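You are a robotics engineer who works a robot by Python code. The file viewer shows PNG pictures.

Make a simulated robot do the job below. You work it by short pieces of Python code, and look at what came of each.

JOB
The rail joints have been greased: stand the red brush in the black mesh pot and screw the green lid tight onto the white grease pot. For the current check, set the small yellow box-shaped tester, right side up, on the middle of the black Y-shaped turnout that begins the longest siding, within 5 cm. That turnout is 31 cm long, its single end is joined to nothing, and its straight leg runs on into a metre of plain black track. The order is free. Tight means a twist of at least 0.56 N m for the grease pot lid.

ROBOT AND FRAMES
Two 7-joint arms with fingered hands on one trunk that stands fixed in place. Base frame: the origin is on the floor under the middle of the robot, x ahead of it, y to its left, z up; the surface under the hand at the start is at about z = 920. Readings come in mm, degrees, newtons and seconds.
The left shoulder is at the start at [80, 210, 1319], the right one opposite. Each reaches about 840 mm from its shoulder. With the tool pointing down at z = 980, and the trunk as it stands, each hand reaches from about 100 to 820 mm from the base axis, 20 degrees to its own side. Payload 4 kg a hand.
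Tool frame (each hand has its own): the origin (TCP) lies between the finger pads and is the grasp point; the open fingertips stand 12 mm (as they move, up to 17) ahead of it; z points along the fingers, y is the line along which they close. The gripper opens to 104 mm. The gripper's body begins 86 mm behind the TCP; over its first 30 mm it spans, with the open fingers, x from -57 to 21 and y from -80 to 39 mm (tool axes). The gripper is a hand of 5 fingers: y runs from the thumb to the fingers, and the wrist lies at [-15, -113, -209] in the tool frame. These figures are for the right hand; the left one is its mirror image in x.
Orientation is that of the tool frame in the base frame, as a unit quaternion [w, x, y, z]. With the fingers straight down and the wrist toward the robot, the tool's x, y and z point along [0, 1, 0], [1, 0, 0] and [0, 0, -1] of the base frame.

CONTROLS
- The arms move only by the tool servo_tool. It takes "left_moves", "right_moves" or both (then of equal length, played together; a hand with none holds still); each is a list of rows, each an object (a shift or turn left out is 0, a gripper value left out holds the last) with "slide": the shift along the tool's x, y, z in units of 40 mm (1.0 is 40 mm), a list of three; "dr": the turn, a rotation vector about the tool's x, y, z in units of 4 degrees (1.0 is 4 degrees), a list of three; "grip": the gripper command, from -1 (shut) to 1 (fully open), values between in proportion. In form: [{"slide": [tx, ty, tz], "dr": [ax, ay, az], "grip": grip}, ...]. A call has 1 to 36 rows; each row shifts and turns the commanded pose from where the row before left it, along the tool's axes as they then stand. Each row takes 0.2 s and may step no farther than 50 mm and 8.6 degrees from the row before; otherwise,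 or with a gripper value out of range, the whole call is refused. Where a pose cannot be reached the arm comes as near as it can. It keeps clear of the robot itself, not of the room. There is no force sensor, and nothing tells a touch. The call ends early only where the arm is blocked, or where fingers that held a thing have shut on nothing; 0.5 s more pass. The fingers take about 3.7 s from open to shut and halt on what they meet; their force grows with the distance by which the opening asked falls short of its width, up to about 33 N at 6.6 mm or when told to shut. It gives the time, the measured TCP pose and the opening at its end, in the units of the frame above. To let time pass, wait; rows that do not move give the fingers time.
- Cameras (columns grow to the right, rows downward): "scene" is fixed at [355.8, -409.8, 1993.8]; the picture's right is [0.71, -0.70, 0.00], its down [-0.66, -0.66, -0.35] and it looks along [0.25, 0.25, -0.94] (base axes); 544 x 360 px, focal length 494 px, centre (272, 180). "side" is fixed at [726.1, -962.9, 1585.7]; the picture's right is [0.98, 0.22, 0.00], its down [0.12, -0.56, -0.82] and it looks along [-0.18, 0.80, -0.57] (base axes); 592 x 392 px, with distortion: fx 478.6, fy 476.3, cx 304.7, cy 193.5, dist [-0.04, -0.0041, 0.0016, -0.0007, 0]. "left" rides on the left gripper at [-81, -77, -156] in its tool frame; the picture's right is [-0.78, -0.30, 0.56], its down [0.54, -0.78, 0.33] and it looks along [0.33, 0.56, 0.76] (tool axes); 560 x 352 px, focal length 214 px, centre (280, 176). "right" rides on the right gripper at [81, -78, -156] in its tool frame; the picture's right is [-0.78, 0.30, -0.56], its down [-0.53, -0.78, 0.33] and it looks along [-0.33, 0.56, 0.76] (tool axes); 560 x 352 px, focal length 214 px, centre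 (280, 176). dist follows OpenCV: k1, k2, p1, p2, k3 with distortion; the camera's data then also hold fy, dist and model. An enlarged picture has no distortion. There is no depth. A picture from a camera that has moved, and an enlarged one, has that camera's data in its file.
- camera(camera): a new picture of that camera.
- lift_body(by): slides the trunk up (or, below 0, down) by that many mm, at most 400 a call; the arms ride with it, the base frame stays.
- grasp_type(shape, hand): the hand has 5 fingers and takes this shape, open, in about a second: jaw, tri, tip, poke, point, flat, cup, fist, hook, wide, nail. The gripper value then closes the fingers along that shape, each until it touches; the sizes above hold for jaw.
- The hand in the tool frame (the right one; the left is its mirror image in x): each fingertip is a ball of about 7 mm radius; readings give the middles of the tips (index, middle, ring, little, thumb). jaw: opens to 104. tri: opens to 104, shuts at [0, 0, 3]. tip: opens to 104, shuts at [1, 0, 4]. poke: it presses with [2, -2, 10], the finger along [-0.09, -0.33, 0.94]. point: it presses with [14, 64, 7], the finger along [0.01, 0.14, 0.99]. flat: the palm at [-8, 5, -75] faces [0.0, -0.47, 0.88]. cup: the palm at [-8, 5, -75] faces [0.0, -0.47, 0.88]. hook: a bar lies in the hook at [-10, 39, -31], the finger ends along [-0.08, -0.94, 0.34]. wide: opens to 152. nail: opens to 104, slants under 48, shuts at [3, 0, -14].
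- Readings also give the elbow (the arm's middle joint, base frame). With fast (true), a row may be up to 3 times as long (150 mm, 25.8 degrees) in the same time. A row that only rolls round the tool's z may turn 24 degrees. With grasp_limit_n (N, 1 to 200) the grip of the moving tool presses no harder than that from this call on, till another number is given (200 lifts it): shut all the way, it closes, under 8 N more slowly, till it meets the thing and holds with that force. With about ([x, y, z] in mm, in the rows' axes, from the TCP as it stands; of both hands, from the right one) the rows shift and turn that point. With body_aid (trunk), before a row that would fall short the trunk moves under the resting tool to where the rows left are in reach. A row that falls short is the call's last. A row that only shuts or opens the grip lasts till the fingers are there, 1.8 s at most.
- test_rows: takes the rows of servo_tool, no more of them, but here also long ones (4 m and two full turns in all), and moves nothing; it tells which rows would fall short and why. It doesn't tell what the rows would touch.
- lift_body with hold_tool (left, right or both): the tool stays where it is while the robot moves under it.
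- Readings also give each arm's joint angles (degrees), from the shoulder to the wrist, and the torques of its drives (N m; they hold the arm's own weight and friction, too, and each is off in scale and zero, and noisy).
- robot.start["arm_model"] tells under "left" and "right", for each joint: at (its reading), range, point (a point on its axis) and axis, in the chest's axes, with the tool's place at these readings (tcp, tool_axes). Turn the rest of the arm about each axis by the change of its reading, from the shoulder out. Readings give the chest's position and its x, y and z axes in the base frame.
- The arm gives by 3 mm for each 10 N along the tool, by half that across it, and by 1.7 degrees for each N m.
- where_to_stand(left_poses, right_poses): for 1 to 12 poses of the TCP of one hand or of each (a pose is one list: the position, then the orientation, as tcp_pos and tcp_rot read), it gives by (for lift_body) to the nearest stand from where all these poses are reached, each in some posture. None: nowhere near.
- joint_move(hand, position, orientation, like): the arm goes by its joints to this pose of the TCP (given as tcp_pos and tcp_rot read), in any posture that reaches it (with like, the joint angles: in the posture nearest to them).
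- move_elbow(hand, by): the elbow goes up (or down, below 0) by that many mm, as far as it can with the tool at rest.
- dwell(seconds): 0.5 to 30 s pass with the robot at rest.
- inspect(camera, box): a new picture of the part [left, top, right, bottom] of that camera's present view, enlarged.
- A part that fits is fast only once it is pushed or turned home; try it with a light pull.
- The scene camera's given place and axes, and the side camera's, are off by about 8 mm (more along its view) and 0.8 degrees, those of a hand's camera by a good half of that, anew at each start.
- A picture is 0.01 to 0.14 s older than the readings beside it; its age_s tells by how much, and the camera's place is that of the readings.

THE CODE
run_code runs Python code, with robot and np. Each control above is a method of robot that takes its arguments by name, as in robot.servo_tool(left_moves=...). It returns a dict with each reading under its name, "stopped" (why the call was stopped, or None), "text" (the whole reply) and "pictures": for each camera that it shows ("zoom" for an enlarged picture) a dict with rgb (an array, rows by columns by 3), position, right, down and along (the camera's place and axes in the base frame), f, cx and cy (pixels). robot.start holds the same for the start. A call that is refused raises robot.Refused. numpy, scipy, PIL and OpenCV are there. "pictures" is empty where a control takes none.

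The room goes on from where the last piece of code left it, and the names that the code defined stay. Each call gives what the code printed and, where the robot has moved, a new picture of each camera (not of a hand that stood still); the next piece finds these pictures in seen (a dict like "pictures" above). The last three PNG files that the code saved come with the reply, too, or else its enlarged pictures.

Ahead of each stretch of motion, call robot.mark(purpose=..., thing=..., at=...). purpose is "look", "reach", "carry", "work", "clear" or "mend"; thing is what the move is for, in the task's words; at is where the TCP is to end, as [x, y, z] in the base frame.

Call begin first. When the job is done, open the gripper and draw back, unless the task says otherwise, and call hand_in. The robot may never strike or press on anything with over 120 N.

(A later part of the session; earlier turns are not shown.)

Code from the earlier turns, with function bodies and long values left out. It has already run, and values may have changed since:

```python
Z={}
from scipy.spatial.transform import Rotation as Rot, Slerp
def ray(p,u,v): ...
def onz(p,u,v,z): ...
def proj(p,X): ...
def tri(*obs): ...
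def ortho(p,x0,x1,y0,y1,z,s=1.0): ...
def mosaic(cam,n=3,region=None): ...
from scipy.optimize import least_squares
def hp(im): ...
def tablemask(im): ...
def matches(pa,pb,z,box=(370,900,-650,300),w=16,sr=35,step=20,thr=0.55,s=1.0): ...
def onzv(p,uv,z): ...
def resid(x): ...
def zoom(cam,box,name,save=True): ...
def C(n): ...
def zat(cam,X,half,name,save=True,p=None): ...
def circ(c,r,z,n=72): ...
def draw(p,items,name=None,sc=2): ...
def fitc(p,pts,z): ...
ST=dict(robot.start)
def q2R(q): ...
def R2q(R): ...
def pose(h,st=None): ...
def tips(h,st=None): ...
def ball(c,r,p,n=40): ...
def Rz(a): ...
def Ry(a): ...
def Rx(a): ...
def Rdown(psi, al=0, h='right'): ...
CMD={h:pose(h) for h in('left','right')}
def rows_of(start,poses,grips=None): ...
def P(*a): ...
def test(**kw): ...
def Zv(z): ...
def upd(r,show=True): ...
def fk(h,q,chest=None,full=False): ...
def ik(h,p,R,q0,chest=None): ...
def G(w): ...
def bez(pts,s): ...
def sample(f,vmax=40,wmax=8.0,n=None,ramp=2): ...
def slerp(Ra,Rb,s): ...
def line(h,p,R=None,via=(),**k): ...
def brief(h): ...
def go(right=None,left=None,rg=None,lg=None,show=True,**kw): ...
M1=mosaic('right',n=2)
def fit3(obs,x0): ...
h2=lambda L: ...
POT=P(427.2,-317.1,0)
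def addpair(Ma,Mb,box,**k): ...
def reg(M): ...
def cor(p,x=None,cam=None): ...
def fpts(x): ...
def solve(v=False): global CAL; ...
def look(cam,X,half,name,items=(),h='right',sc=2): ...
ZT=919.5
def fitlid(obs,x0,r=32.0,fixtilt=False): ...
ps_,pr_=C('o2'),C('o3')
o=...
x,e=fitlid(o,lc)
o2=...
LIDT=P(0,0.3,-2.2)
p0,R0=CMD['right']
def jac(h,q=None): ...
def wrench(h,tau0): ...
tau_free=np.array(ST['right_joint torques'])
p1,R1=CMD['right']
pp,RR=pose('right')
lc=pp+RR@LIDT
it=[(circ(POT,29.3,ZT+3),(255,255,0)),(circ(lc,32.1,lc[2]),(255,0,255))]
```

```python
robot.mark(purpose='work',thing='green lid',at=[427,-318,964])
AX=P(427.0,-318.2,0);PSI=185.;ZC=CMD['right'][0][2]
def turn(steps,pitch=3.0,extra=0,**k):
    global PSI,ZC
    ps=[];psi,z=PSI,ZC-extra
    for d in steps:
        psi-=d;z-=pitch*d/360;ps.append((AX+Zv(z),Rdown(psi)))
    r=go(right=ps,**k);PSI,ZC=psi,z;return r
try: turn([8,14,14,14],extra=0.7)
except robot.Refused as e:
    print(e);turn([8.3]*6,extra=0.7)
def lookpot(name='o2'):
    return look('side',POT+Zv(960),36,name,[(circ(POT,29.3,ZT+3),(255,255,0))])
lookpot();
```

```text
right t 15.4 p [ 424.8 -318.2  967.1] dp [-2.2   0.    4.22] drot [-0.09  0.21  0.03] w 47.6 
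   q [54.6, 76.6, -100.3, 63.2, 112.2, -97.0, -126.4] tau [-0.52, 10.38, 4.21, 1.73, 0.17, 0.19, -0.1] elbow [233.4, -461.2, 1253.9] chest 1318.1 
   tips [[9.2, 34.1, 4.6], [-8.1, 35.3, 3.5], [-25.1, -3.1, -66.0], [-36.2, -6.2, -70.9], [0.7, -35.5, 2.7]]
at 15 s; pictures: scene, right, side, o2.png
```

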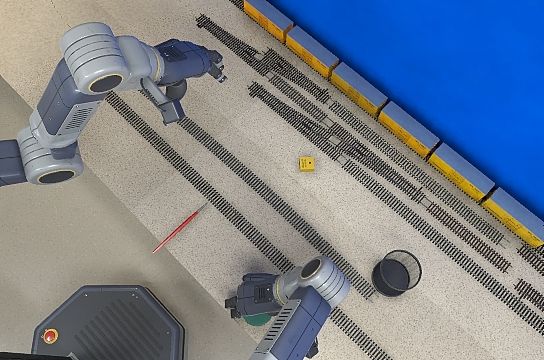

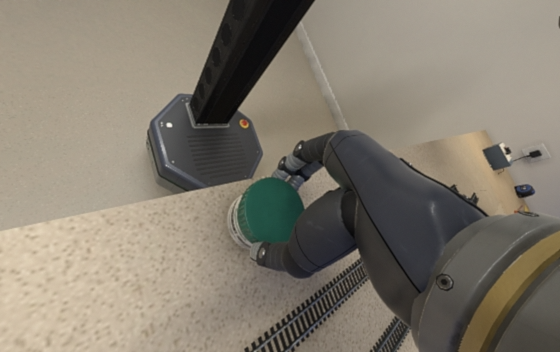

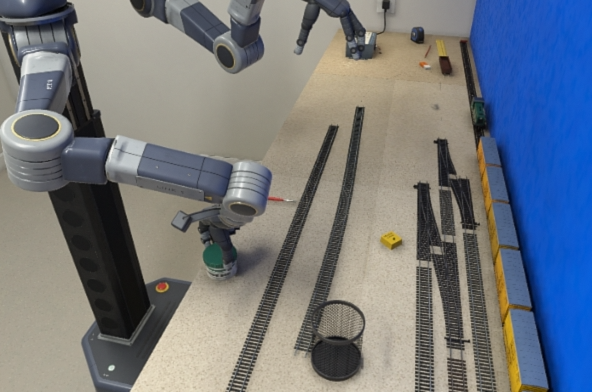

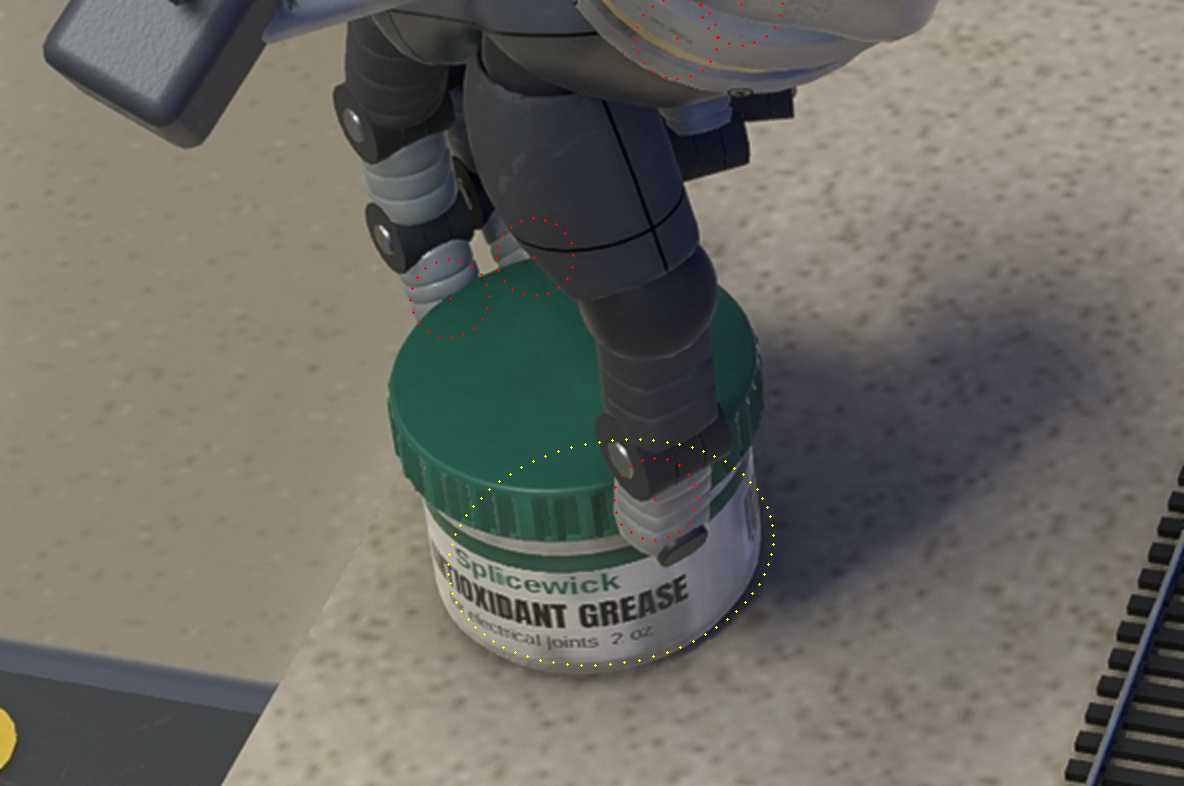

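```python
print(ST.get("right joints allow a turn about the tool's z of"))
AX=P(426.5,-318.4,0)
r=turn([7]+[12]*15+[7]);print(PSI,r.get("right joints allow a turn about the tool's z of"))
lookpot();look('right',POT+Zv(960),70,'o3');
```

```text
[100.0, -60.0]
right t 19.2 p [ 426.3 -318.7  964.8] dp [-0.2  -0.3   3.53] drot [-0.29 -0.67  0.32] w 47.6 
   q [72.3, 42.2, -95.7, 110.9, 4.6, -101.7, 86.9] tau [0.39, 4.19, 2.56, 2.24, 0.19, -0.78, -0.07] elbow [123.4, -411.6, 1097.8] chest 1319.6 
   tips [[9.2, 34.1, 4.6], [-8.9, 35.1, 4.3], [-25.1, -3.1, -66.0], [-36.2, -6.2, -70.9], [0.4, -35.0, 2.4]]
-59.0 [20.0, -80.0]
at 19 s; pictures: scene, right, side, o2.png, o3.png
```

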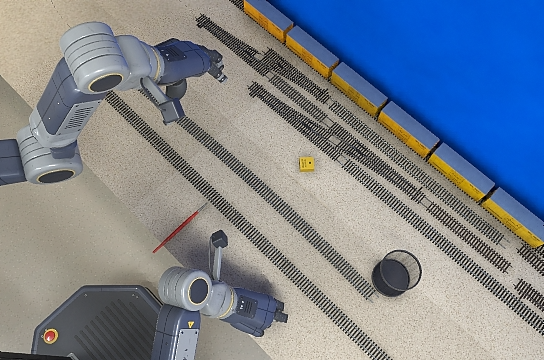

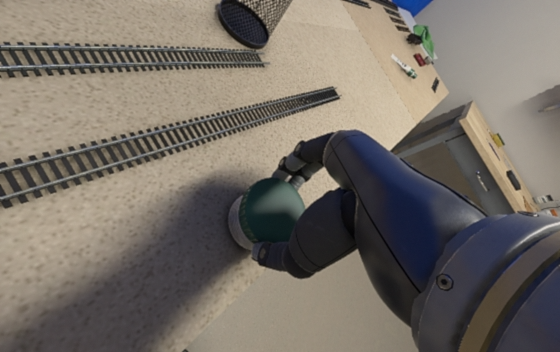

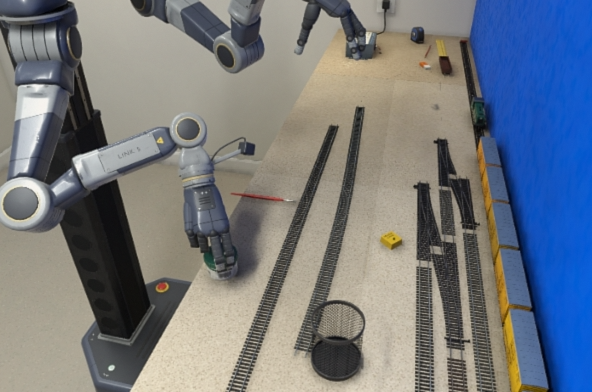

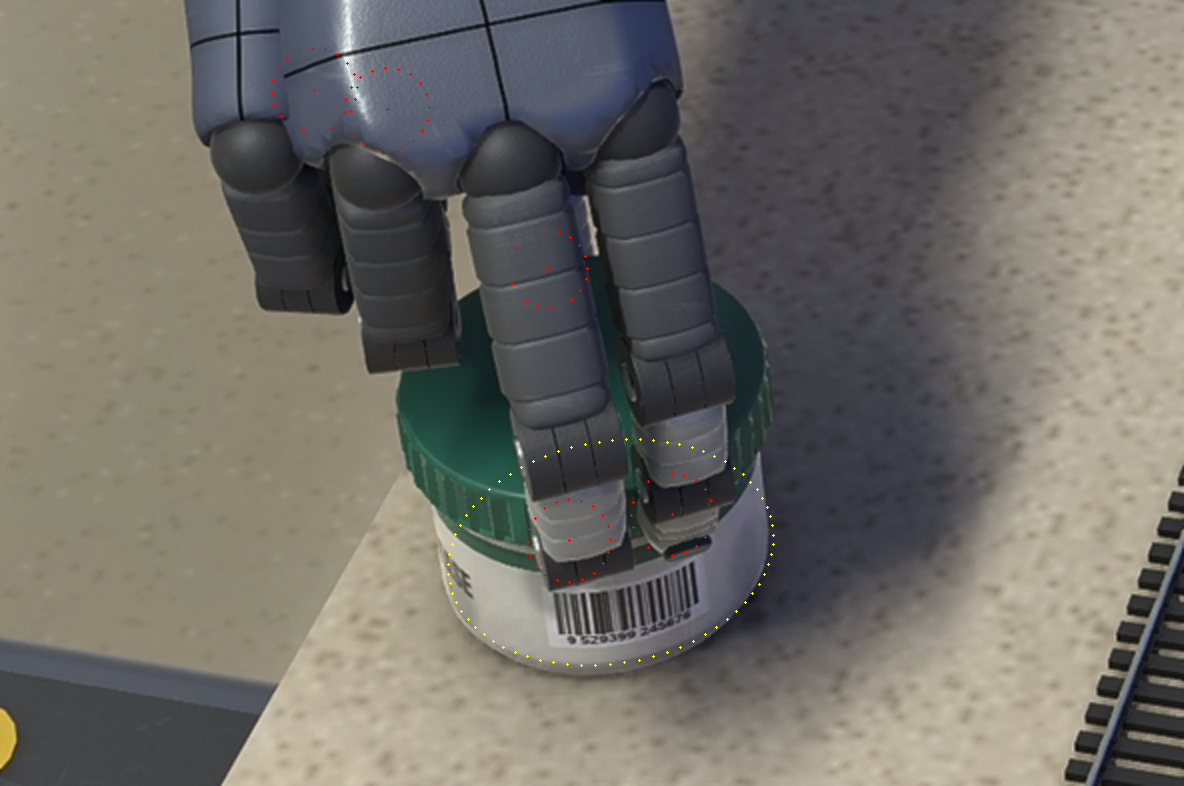

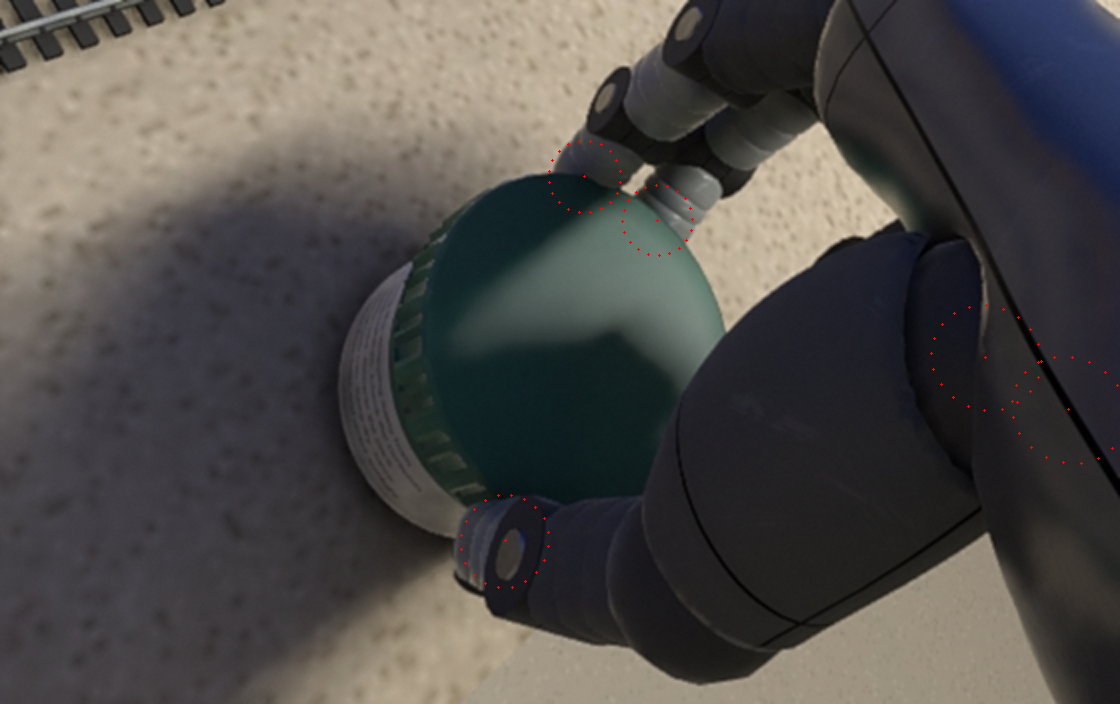

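```python
HO=P(440,-265,1062)     # right TCP at the hand-over
RL=Rdown(15,-98,'left');print(RL)
HL=HO+Zv(-45+17.5)-RL[:,2]*3
rp=[(HO,Rdown(100)),(HO,Rdown(100))]+[(HO,Rdown(a)) for a in range(80,-80,-20)]
lp=[(HL-RL[:,2]*70,RL),(HL,RL)]+[(HL,RL)]*(len(rp)-2)
test(right=rp,left=lp)
robot.mark(purpose='carry',thing='white grease pot with the green lid, to the left hand',at=HO.tolist())
p,R=CMD['right']
go(right=[(p+Zv(4),R),(p+Zv(8),R),(p+Zv(11),R)])
lookpot();
```

```text
[[ 0.04  0.97  0.26]
 [-0.13  0.26 -0.96]
 [-0.99  0.    0.14]]
every row is in reach
left fingertips at the last pose, as now bent (base frame): [[495.0, -247.0, 1041.0], [497.0, -250.0, 1024.0], [497.0, -249.0, 1007.0], [490.0, -233.0, 989.0], [382.0, -277.0, 1034.0]]
right fingertips at the last pose, as now bent (base frame): [[464.0, -290.0, 1058.0], [449.0, -299.0, 1058.0], [416.0, -274.0, 1127.0], [404.0, -278.0, 1133.0], [422.0, -234.0, 1059.0]]
right t 20.3 p [ 426.2 -319.   972.6] dp [-0.3  -0.6   0.33] drot [-0.08 -0.14  0.1 ] w 47.5 
   q [71.3, 42.7, -94.0, 111.6, 5.6, -103.5, 86.2] tau [-0.08, 6.85, 4.12, 5.61, -0.78, -0.25, 0.01] elbow [126.3, -411.3, 1099.7] chest 1319.2 
   tips [[9.2, 34.1, 4.6], [-8.9, 35.1, 4.3], [-25.1, -3.1, -66.0], [-36.2, -6.2, -70.9], [0.4, -35.0, 2.4]]
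at 20 s; pictures: scene, right, side, o2.png
```

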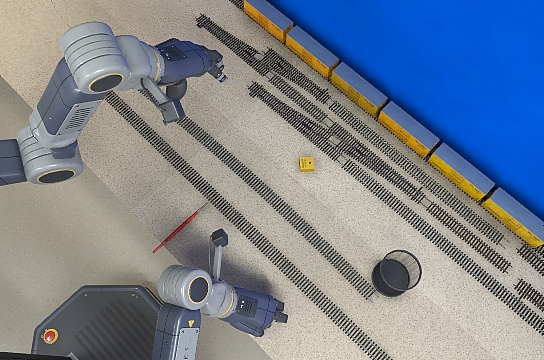

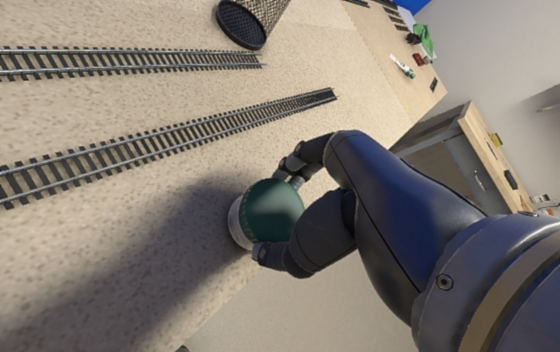

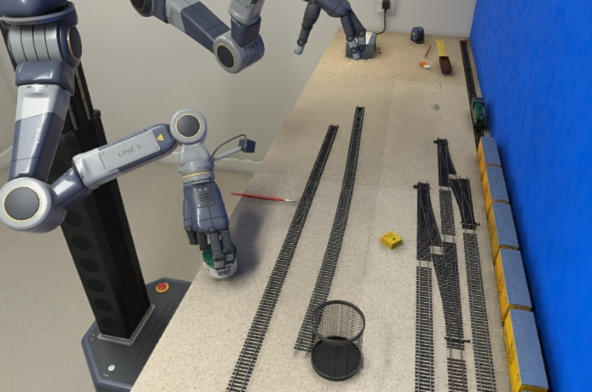

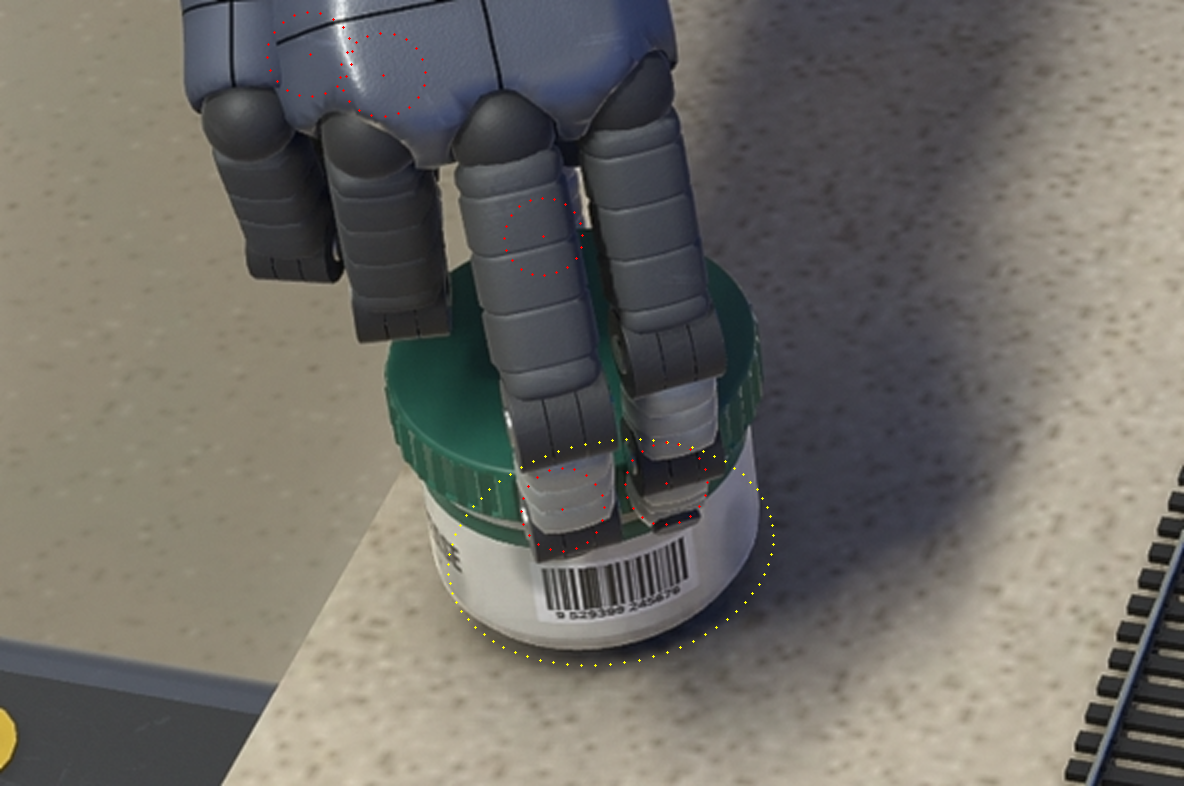

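```python
def spheres(h,p,R,w=80):
    m=1 if h=='right' else -1;a=w/2+7
    L=[(6,a,3,8),(-11,a,3,8),(-28,a,0,8),(-43,a,-19,8),(0,-a,2,8),(0,-a+3,-25,10),(0,-a+8,-55,14),(0,-30,-80,18),(8,a,-40,10),(-11,a+10,-38,10),(-28,a+5,-38,10),(8,25,-85,16),(-20,25,-85,16),(-45,20,-85,14),(-15,-15,-105,36),(-15,-55,-135,45),(-15,-113,-209,55),(86,-86,-167,26)]
    L=np.array(L,float);L[:,0]*=m
    return p+L[:,:3]@R.T,L[:,3]
def gap(a,b): return (np.linalg.norm(a[0][:,None]-b[0][None],axis=2)-a[1][:,None]-b[1][None]).min()
p0,R0=CMD['right']
rp=sample(lambda s:(bez([p0,p0+P(10,10,60),HO],s),Rdown(-59+169*s)),wmax=8.3)
pre=HL-RL[:,2]*70
lp=line('left',pre,RL,via=[P(440,-50,1060)],n=len(rp))
print(len(rp),[round(gap(spheres('right',*a,64),spheres('left',*b,90))) for a,b in zip(rp,lp)])
print('left lowest',[round((spheres('left',*b)[0][:,2]-spheres('left',*b)[1]).min()) for b in lp])
go(right=rp,left=lp,lg=G(84));PSI=110.
look('side',HO+P(0,20,-20),50,'o2',h=['left','right']);look('left',HO+Zv(-25),75,'o3',[(circ(HO,29.3,HO[2]-43),(255,255,0)),(circ(HO,32,HO[2]+2),(255,0,255))],h=['left','right']);
```

```text
23 [187, 175, 160, 150, 144, 143, 145, 151, 159, 168, 177, 166, 154, 139, 126, 113, 100, 86, 73, 60, 45, 38, 35]
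left lowest [1259, 1245, 1225, 1205, 1186, 1167, 1149, 1132, 1116, 1100, 1086, 1072, 1058, 1044, 1032, 1020, 1009, 999, 987, 965, 945, 932, 925]
right t 27.1 p [ 438.6 -264.6 1063.2] dp [-1.4  0.4  1.2] drot [-0.02  0.11 -0.08] w 47.1 
   q [59.9, 78.2, -84.8, 78.3, 114.5, -93.6, -90.4] tau [0.29, 11.91, 6.03, 1.98, 0.68, -0.23, -0.04] elbow [210.0, -472.3, 1256.5] chest 1318.6 
   tips [[9.6, 34.5, 4.6], [-8.4, 35.9, 4.6], [-25.1, -3.1, -66.0], [-36.2, -6.2, -70.9], [-0.8, -34.5, 2.7]]
left t 27.1 p [ 419.8 -192.8 1025.5] dp [-1.49  2.37  1.16] drot [ 0.03 -0.1  -0.02] w 83.6 
   q [15.1, 8.7, -78.2, 76.8, 62.6, 29.3, 41.7] tau [-0.39, 5.88, -0.06, 7.18, -0.4, 0.78, -0.41] elbow [115.6, 238.0, 1019.5] chest 1318.6 
   tips [[-6.2, 49.1, 4.2], [10.3, 48.7, 3.5], [27.8, 50.5, -0.6], [42.7, 50.5, -15.3], [-0.3, -50.2, 2.8]]
at 27 s; pictures: scene, right, left, side, o2.png, o3.png
```

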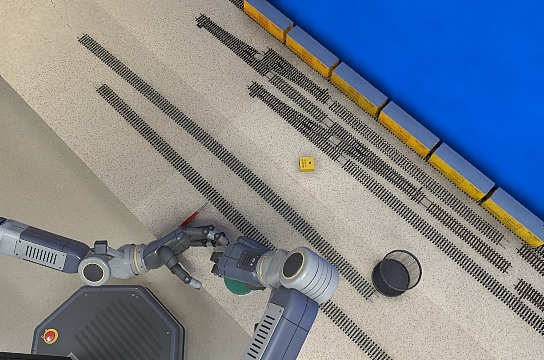

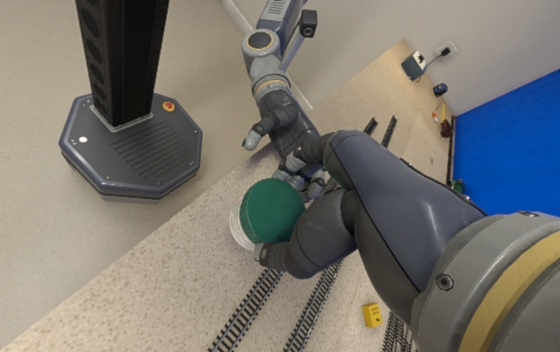

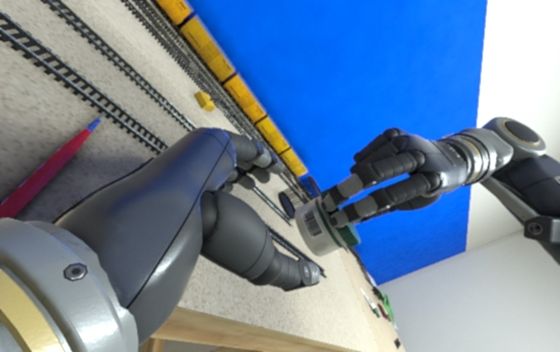

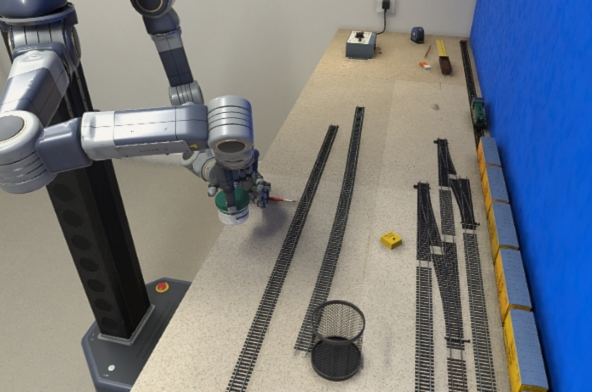

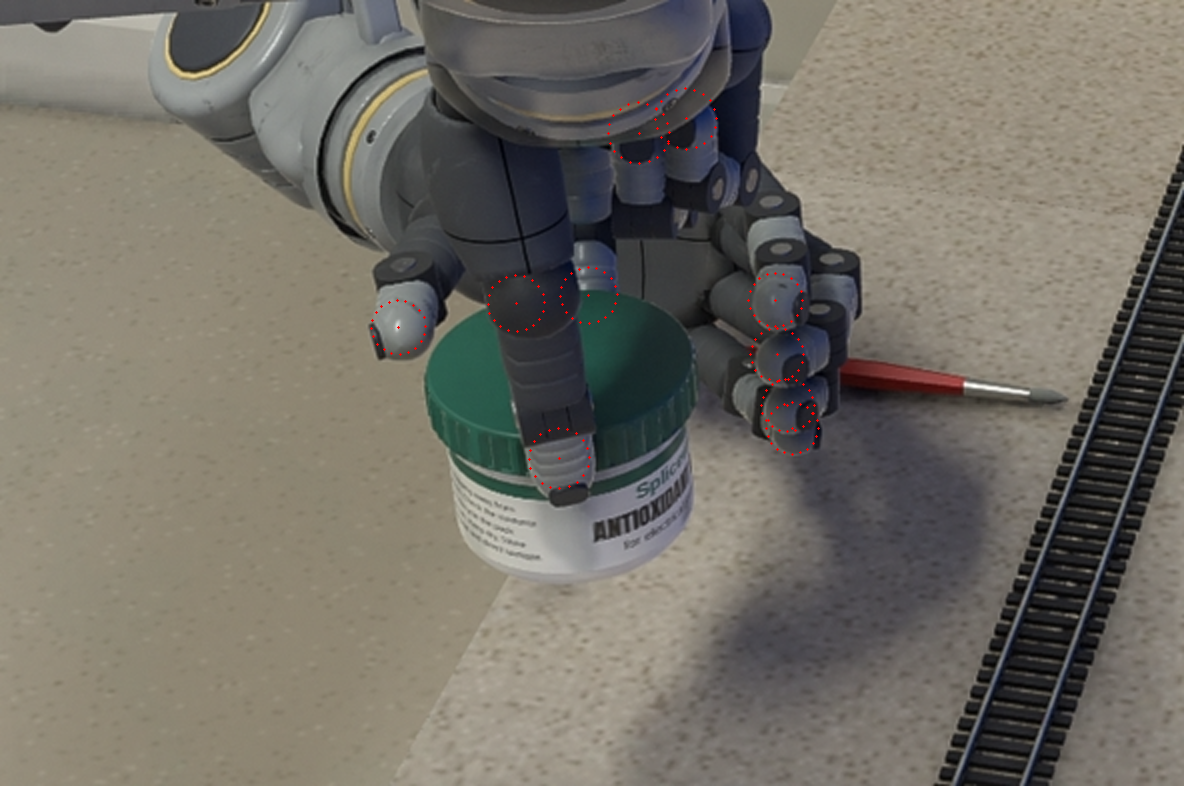

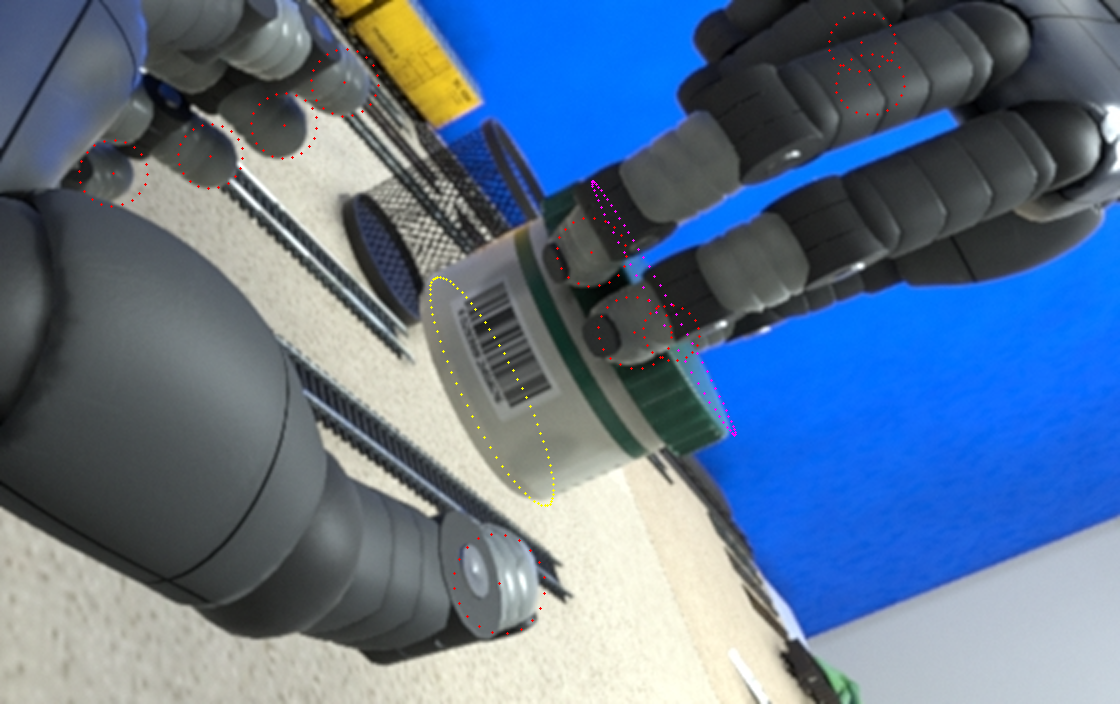

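```python
HL2=HL+P(0,-0.7,-1.3)
robot.mark(purpose='reach',thing='white grease pot',at=HL2.tolist())
go(left=line('left',HL2,vmax=20),lg=G(76))
look('side',HO+P(0,0,-20),42,'o2',h=['left','right']);look('left',HO+Zv(-25),75,'o3',h=['left','right']);look('right',HO+Zv(-10),75,'o1',h=['left','right']);brief('right')
```

```text
left t 28.7 p [ 438.4 -260.2 1032.7] dp [-0.83  2.63 -0.08] drot [ 0.16 -0.2  -0.01] w 74.8 
   q [-16.4, 23.8, -63.8, 64.9, 84.5, 40.1, 34.0] tau [0.1, 9.86, 0.68, 6.65, -0.55, 0.58, -0.5] elbow [192.4, 192.9, 1039.2] chest 1318.6 
   tips [[-6.3, 44.6, 3.9], [11.1, 44.6, 3.3], [27.0, 46.0, -0.2], [42.9, 46.7, -14.6], [0.4, -46.3, 2.4]]
right t 28.7 p [ 438.9 -264.5 1062.8] dp [-1.1  0.5  0.8] drot [-0.02  0.11 -0.08] w 47.0 
   q [59.9, 78.2, -84.8, 78.4, 114.4, -93.5, -90.3] tau [0.17, 11.58, 6.22, 1.66, 0.72, -0.26, -0.07] elbow [210.0, -472.3, 1256.5] chest 1318.6 
   tips [[9.6, 34.5, 4.6], [-8.4, 35.9, 4.6], [-25.1, -3.1, -66.0], [-36.2, -6.2, -70.9], [-0.3, -35.5, 3.1]]
at 29 s; pictures: scene, left, side, o2.png, o3.png, o1.png
```

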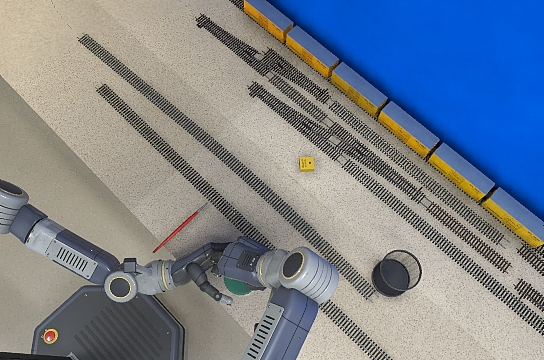

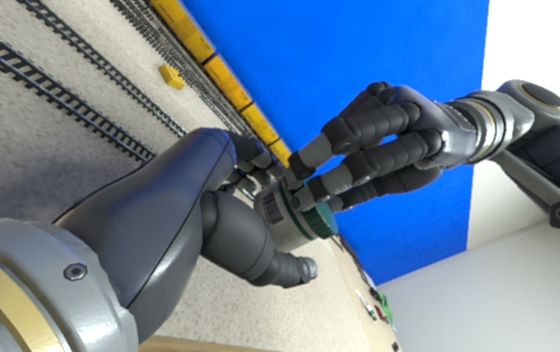

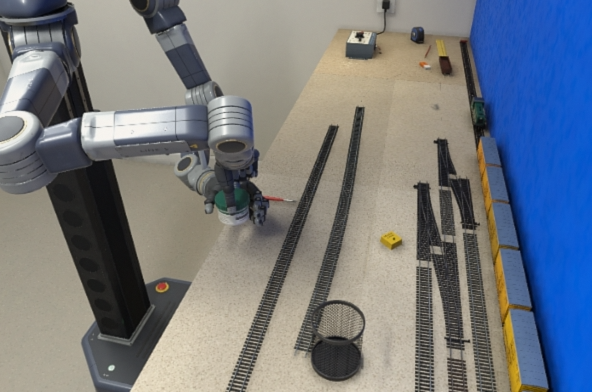

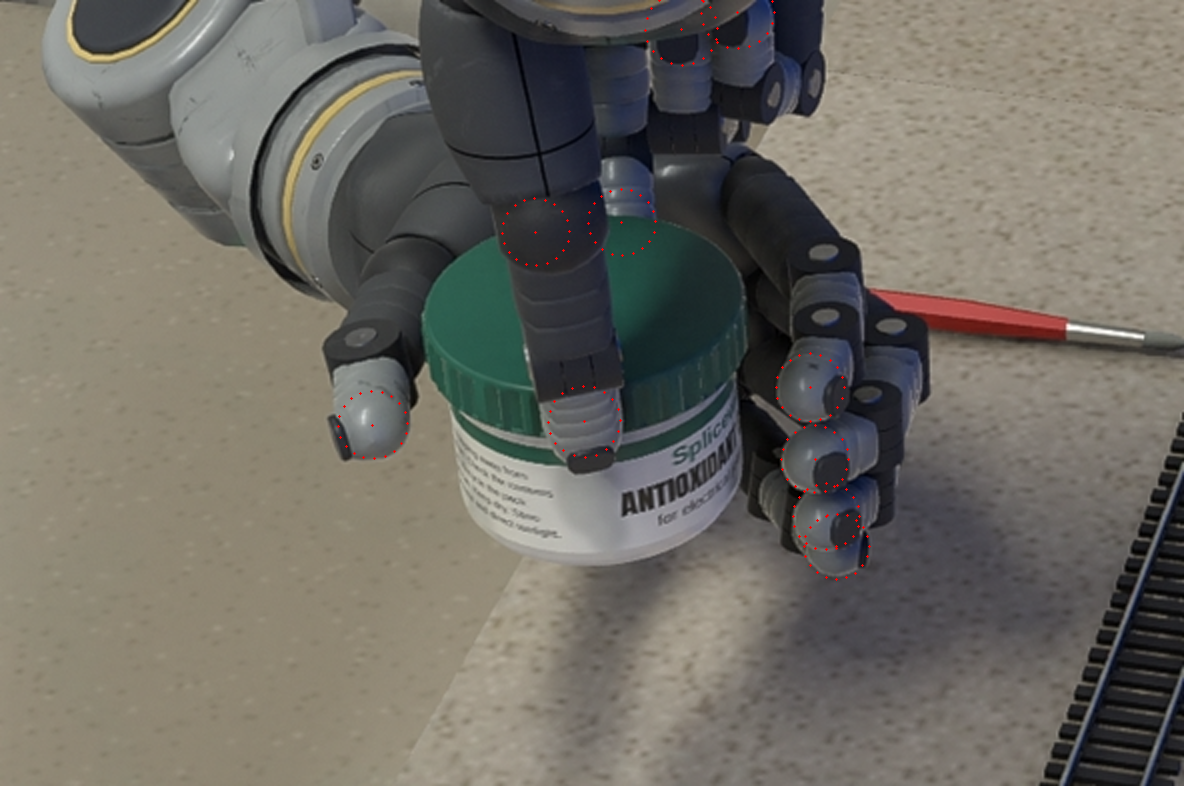

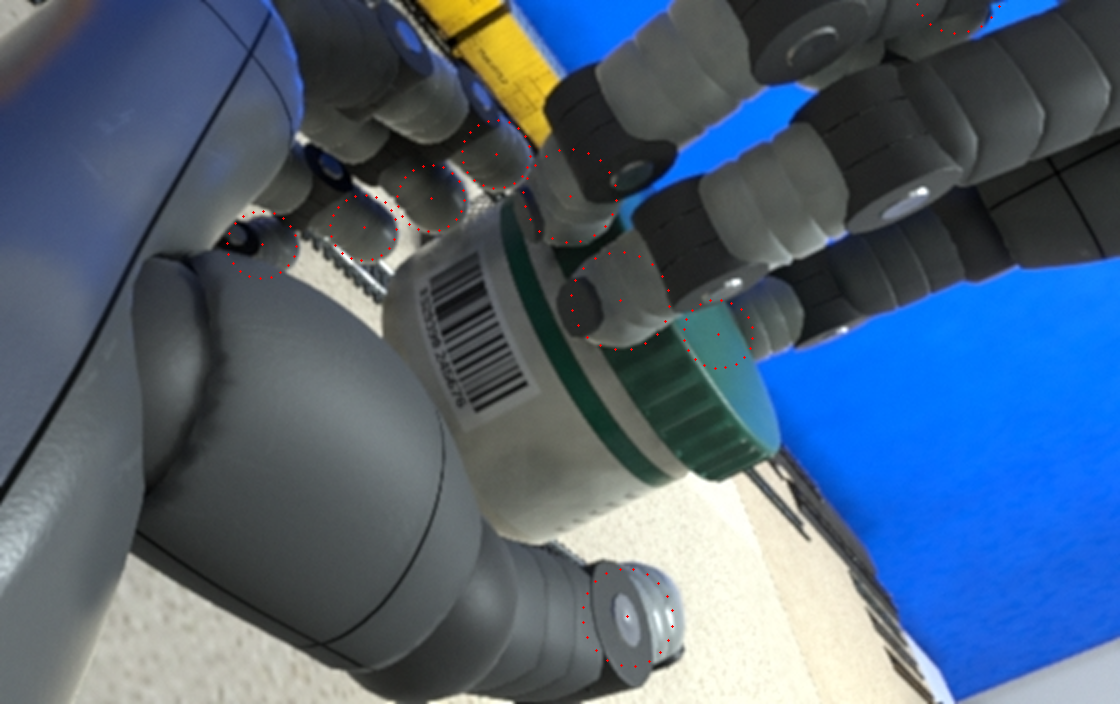

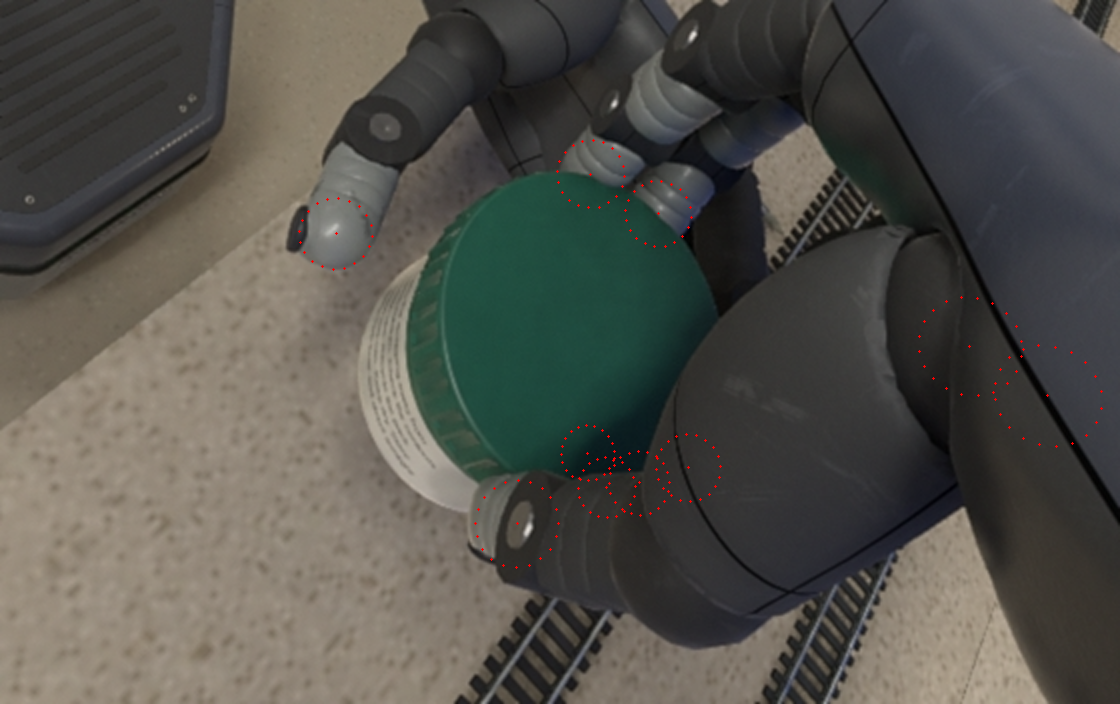

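```python
p,R=CMD['left'];p=p+P(0.2,-1.5,0)
go(left=[(p,R),(p,R)],lg=[G(66),-1]);brief('right')
look('side',HO+P(0,0,-20),42,'o2',h=['left','right']);look('left',HO+Zv(-25),75,'o3',h=['left','right']);
```

```text
left t 30.5 p [ 437.8 -261.5 1033.3] dp [-1.63  2.83  0.52] drot [ 0.05 -0.22 -0.12] w 43.8 
   q [-16.7, 24.0, -63.8, 64.6, 84.5, 40.2, 34.2] tau [1.07, 10.75, 1.21, 6.22, -0.57, 0.78, -0.32] elbow [193.8, 194.2, 1039.2] chest 1318.6 
   tips [[-6.7, 33.9, 4.3], [10.7, 32.2, 4.0], [26.6, 27.1, -0.6], [43.5, 29.3, -11.5], [0.9, -31.3, 2.7]]
right t 30.5 p [ 439.1 -264.5 1062.9] dp [-0.9  0.5  0.9] drot [-0.02  0.11  0.04] w 47.3 
   q [59.8, 78.2, -84.8, 78.3, 114.4, -93.6, -90.4] tau [0.39, 12.02, 5.82, 1.98, 0.79, -0.54, 0.01] elbow [210.0, -472.3, 1256.5] chest 1318.6 
   tips [[9.6, 34.5, 4.6], [-8.4, 35.9, 4.6], [-25.1, -3.1, -66.0], [-36.2, -6.2, -70.9], [-1.3, -35.3, 3.6]]
at 30 s; pictures: scene, left, side, o2.png, o3.png
```

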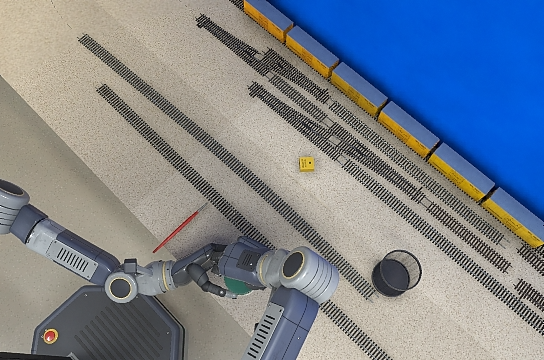

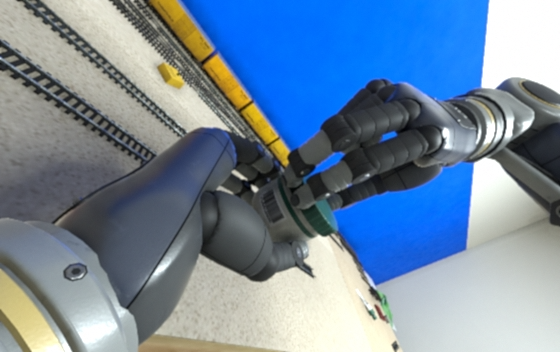

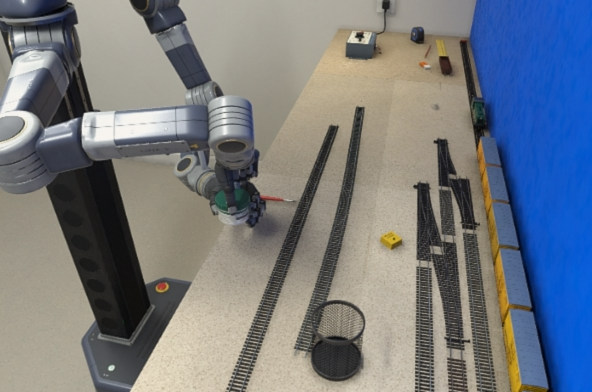

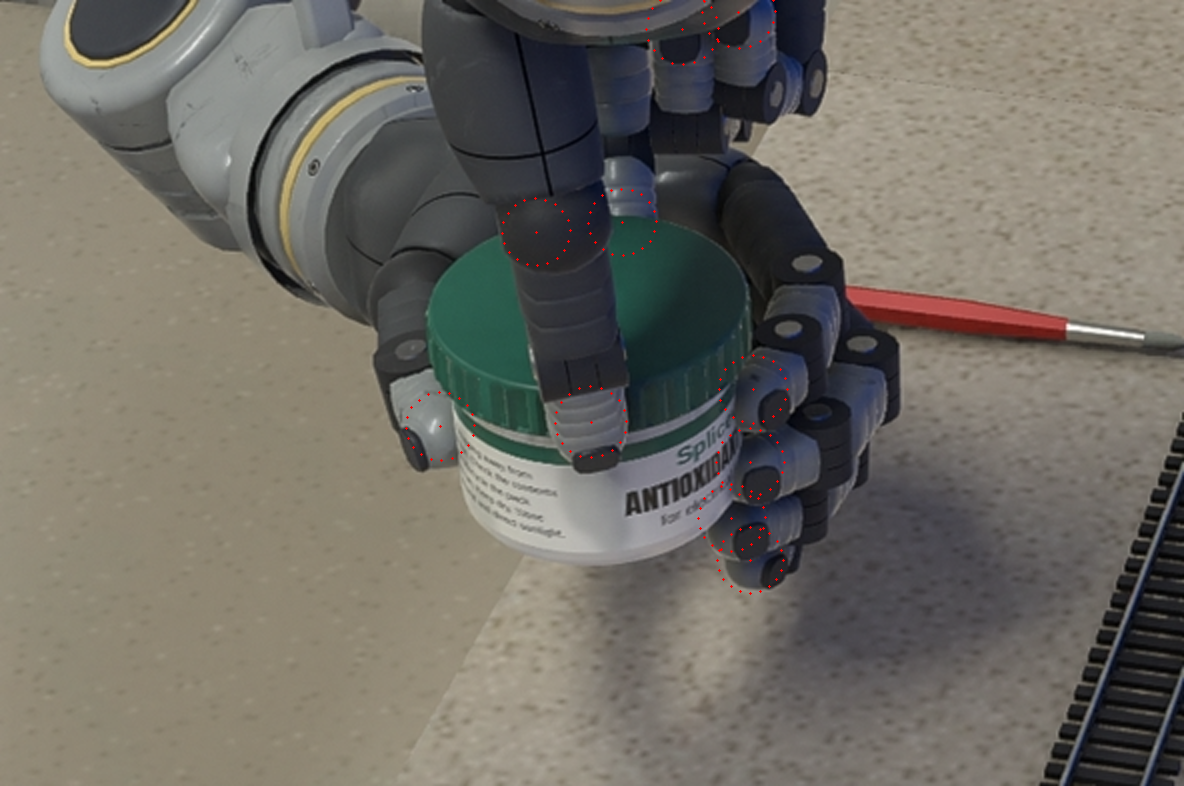

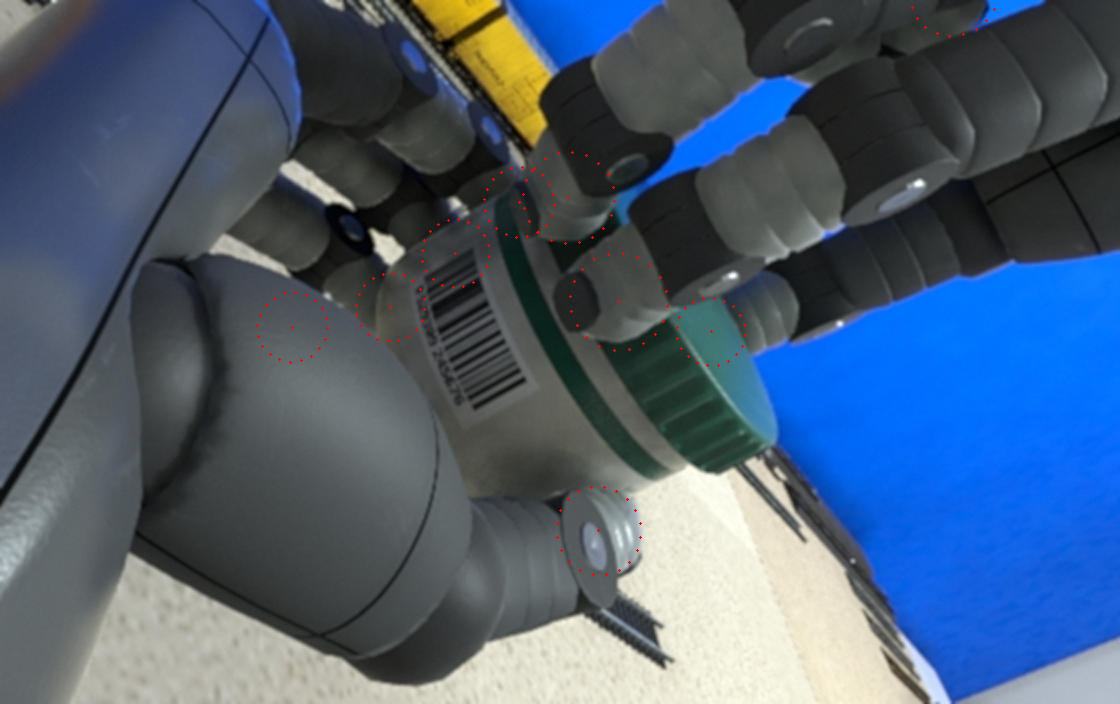

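```python
robot.mark(purpose='work',thing='green lid',at=HO.tolist())
tauL=np.array(ST['left_joint torques']);AX=P(HO[0],HO[1],0);ZC=HO[2]
def yawerr(h): return np.degrees(Rot.from_matrix(pose(h)[1]@CMD[h][1].T).as_rotvec())[2]
yL0=yawerr('left')
def status():
    print('psi',PSI,'yaw err R %.2f L %.2f'%(yawerr('right'),yawerr('left')-yL0),'wL',wrench('left',tauL),'tauR',ST['right_joint torques'][4:],'tauL',ST['left_joint torques'][4:],'dpR',pose('right')[0]-CMD['right'][0])
    print('    ',[ST['right_fingertips'][i] for i in(0,1,4)],[ST['left_fingertips'][i] for i in(0,1,4)])
turn([6,8,8,8],show=False);status()
look('side',HO+P(0,0,-20),42,'o2',h=[]);look('left',HO+Zv(-25),75,'o3',h=[]);
```

```text
psi 80.0 yaw err R 0.82 L -1.04 wL [-1.94 -2.48  2.33  0.01  0.07  1.24] tauR [0.3, 0.55, 0.3] tauL [-0.73, 1.46, -0.4] dpR [-1.2   1.9  -0.15]
     [[9.9, 34.3, 4.0], [-6.7, 36.2, 4.4], [-6.0, -33.9, 2.4]] [[-5.5, 36.6, 3.8], [12.4, 34.8, 4.9], [0.0, -28.8, 1.9]]
at 32 s; pictures: scene, right, side, o2.png, o3.png
```

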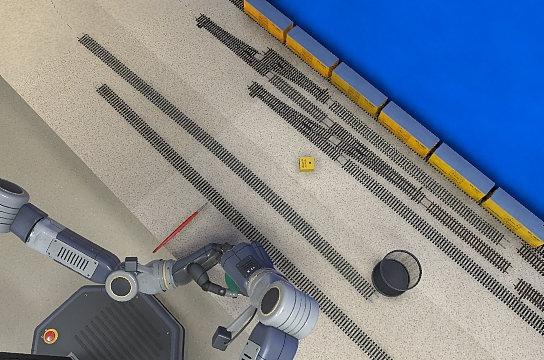

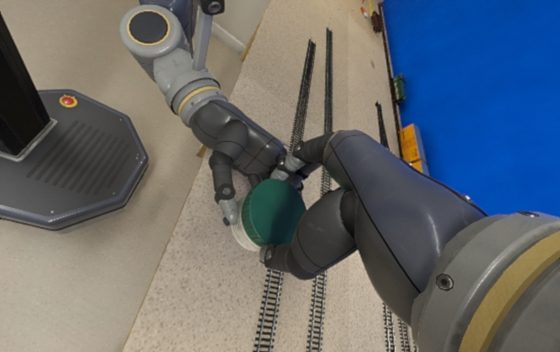

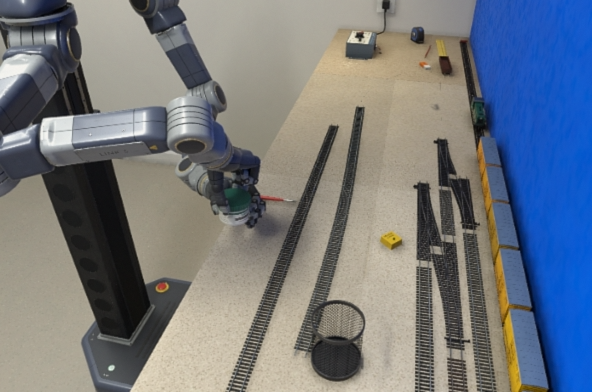

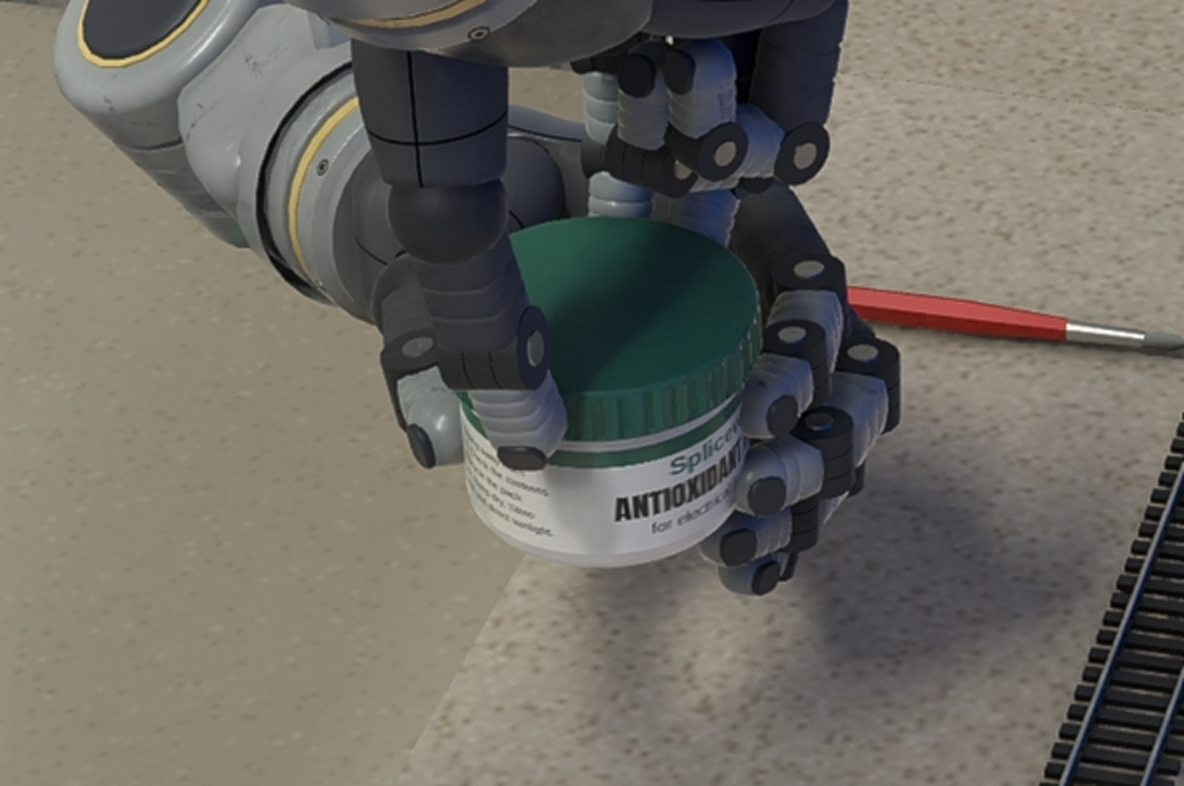

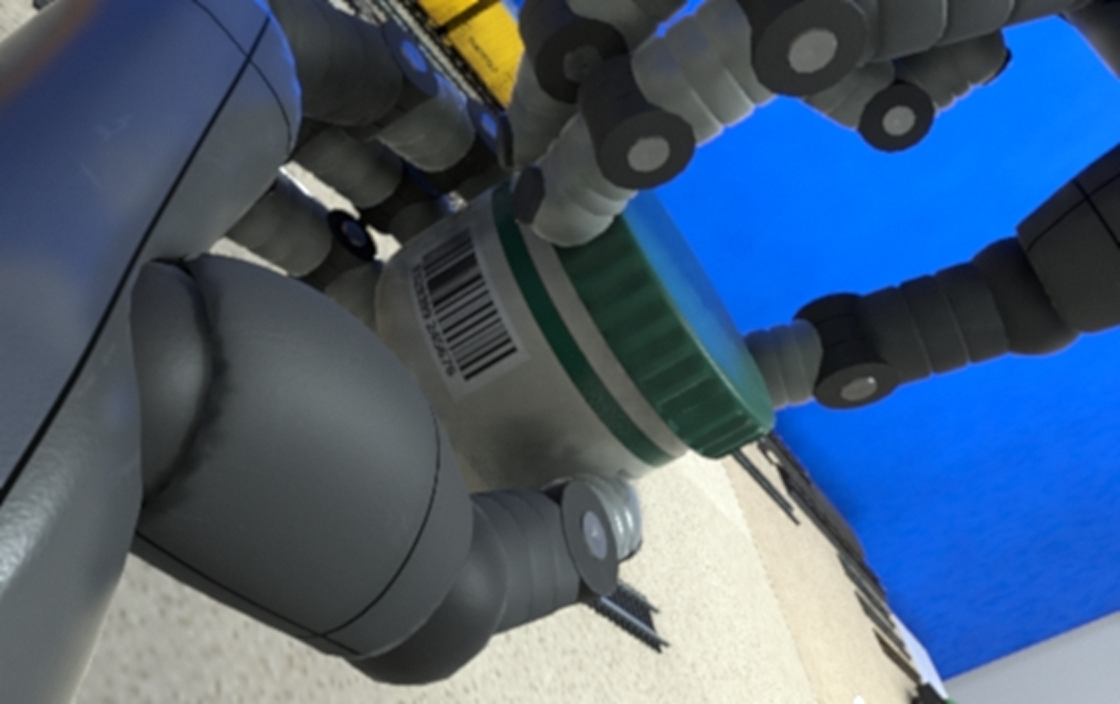

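```python
print(jac('left')[4:],jac('right')[4:])
Z['t1']=Z['o3'];Z['t1s']=Z['o2']
turn([5,5,4],pitch=0,show=False);status()
look('side',HO+P(0,0,-20),42,'o2',h=[]);look('left',HO+Zv(-25),75,'o3',h=[]);look('right',HO+Zv(-10),75,'o1',h=[]);
```

```text
[[ 0.08  0.05 -0.1  -0.28  0.93  0.24]
 [ 0.13  0.15  0.12 -0.4  -0.34  0.85]
 [ 0.01  0.02  0.03 -0.77  0.62 -0.11]] [[-0.08  0.2   0.11  0.94  0.32  0.07]
 [ 0.23  0.06  0.04  0.31 -0.78 -0.55]
 [-0.03  0.02  0.01  0.1   0.6  -0.8 ]]
psi 66.0 yaw err R 1.99 L -1.64 wL [-1.19  1.06  1.53  0.07 -0.    1.18] tauR [-0.49, 0.61, 0.43] tauL [-0.51, 1.95, -0.45] dpR [0.4  3.1  1.55]
     [[9.0, 34.7, 4.1], [-8.3, 36.3, 3.4], [-1.2, -35.3, 3.8]] [[-6.7, 34.3, 4.0], [12.0, 33.5, 4.9], [0.2, -28.1, 2.0]]
at 33 s; pictures: scene, right, side, o2.png, o3.png, o1.png
```

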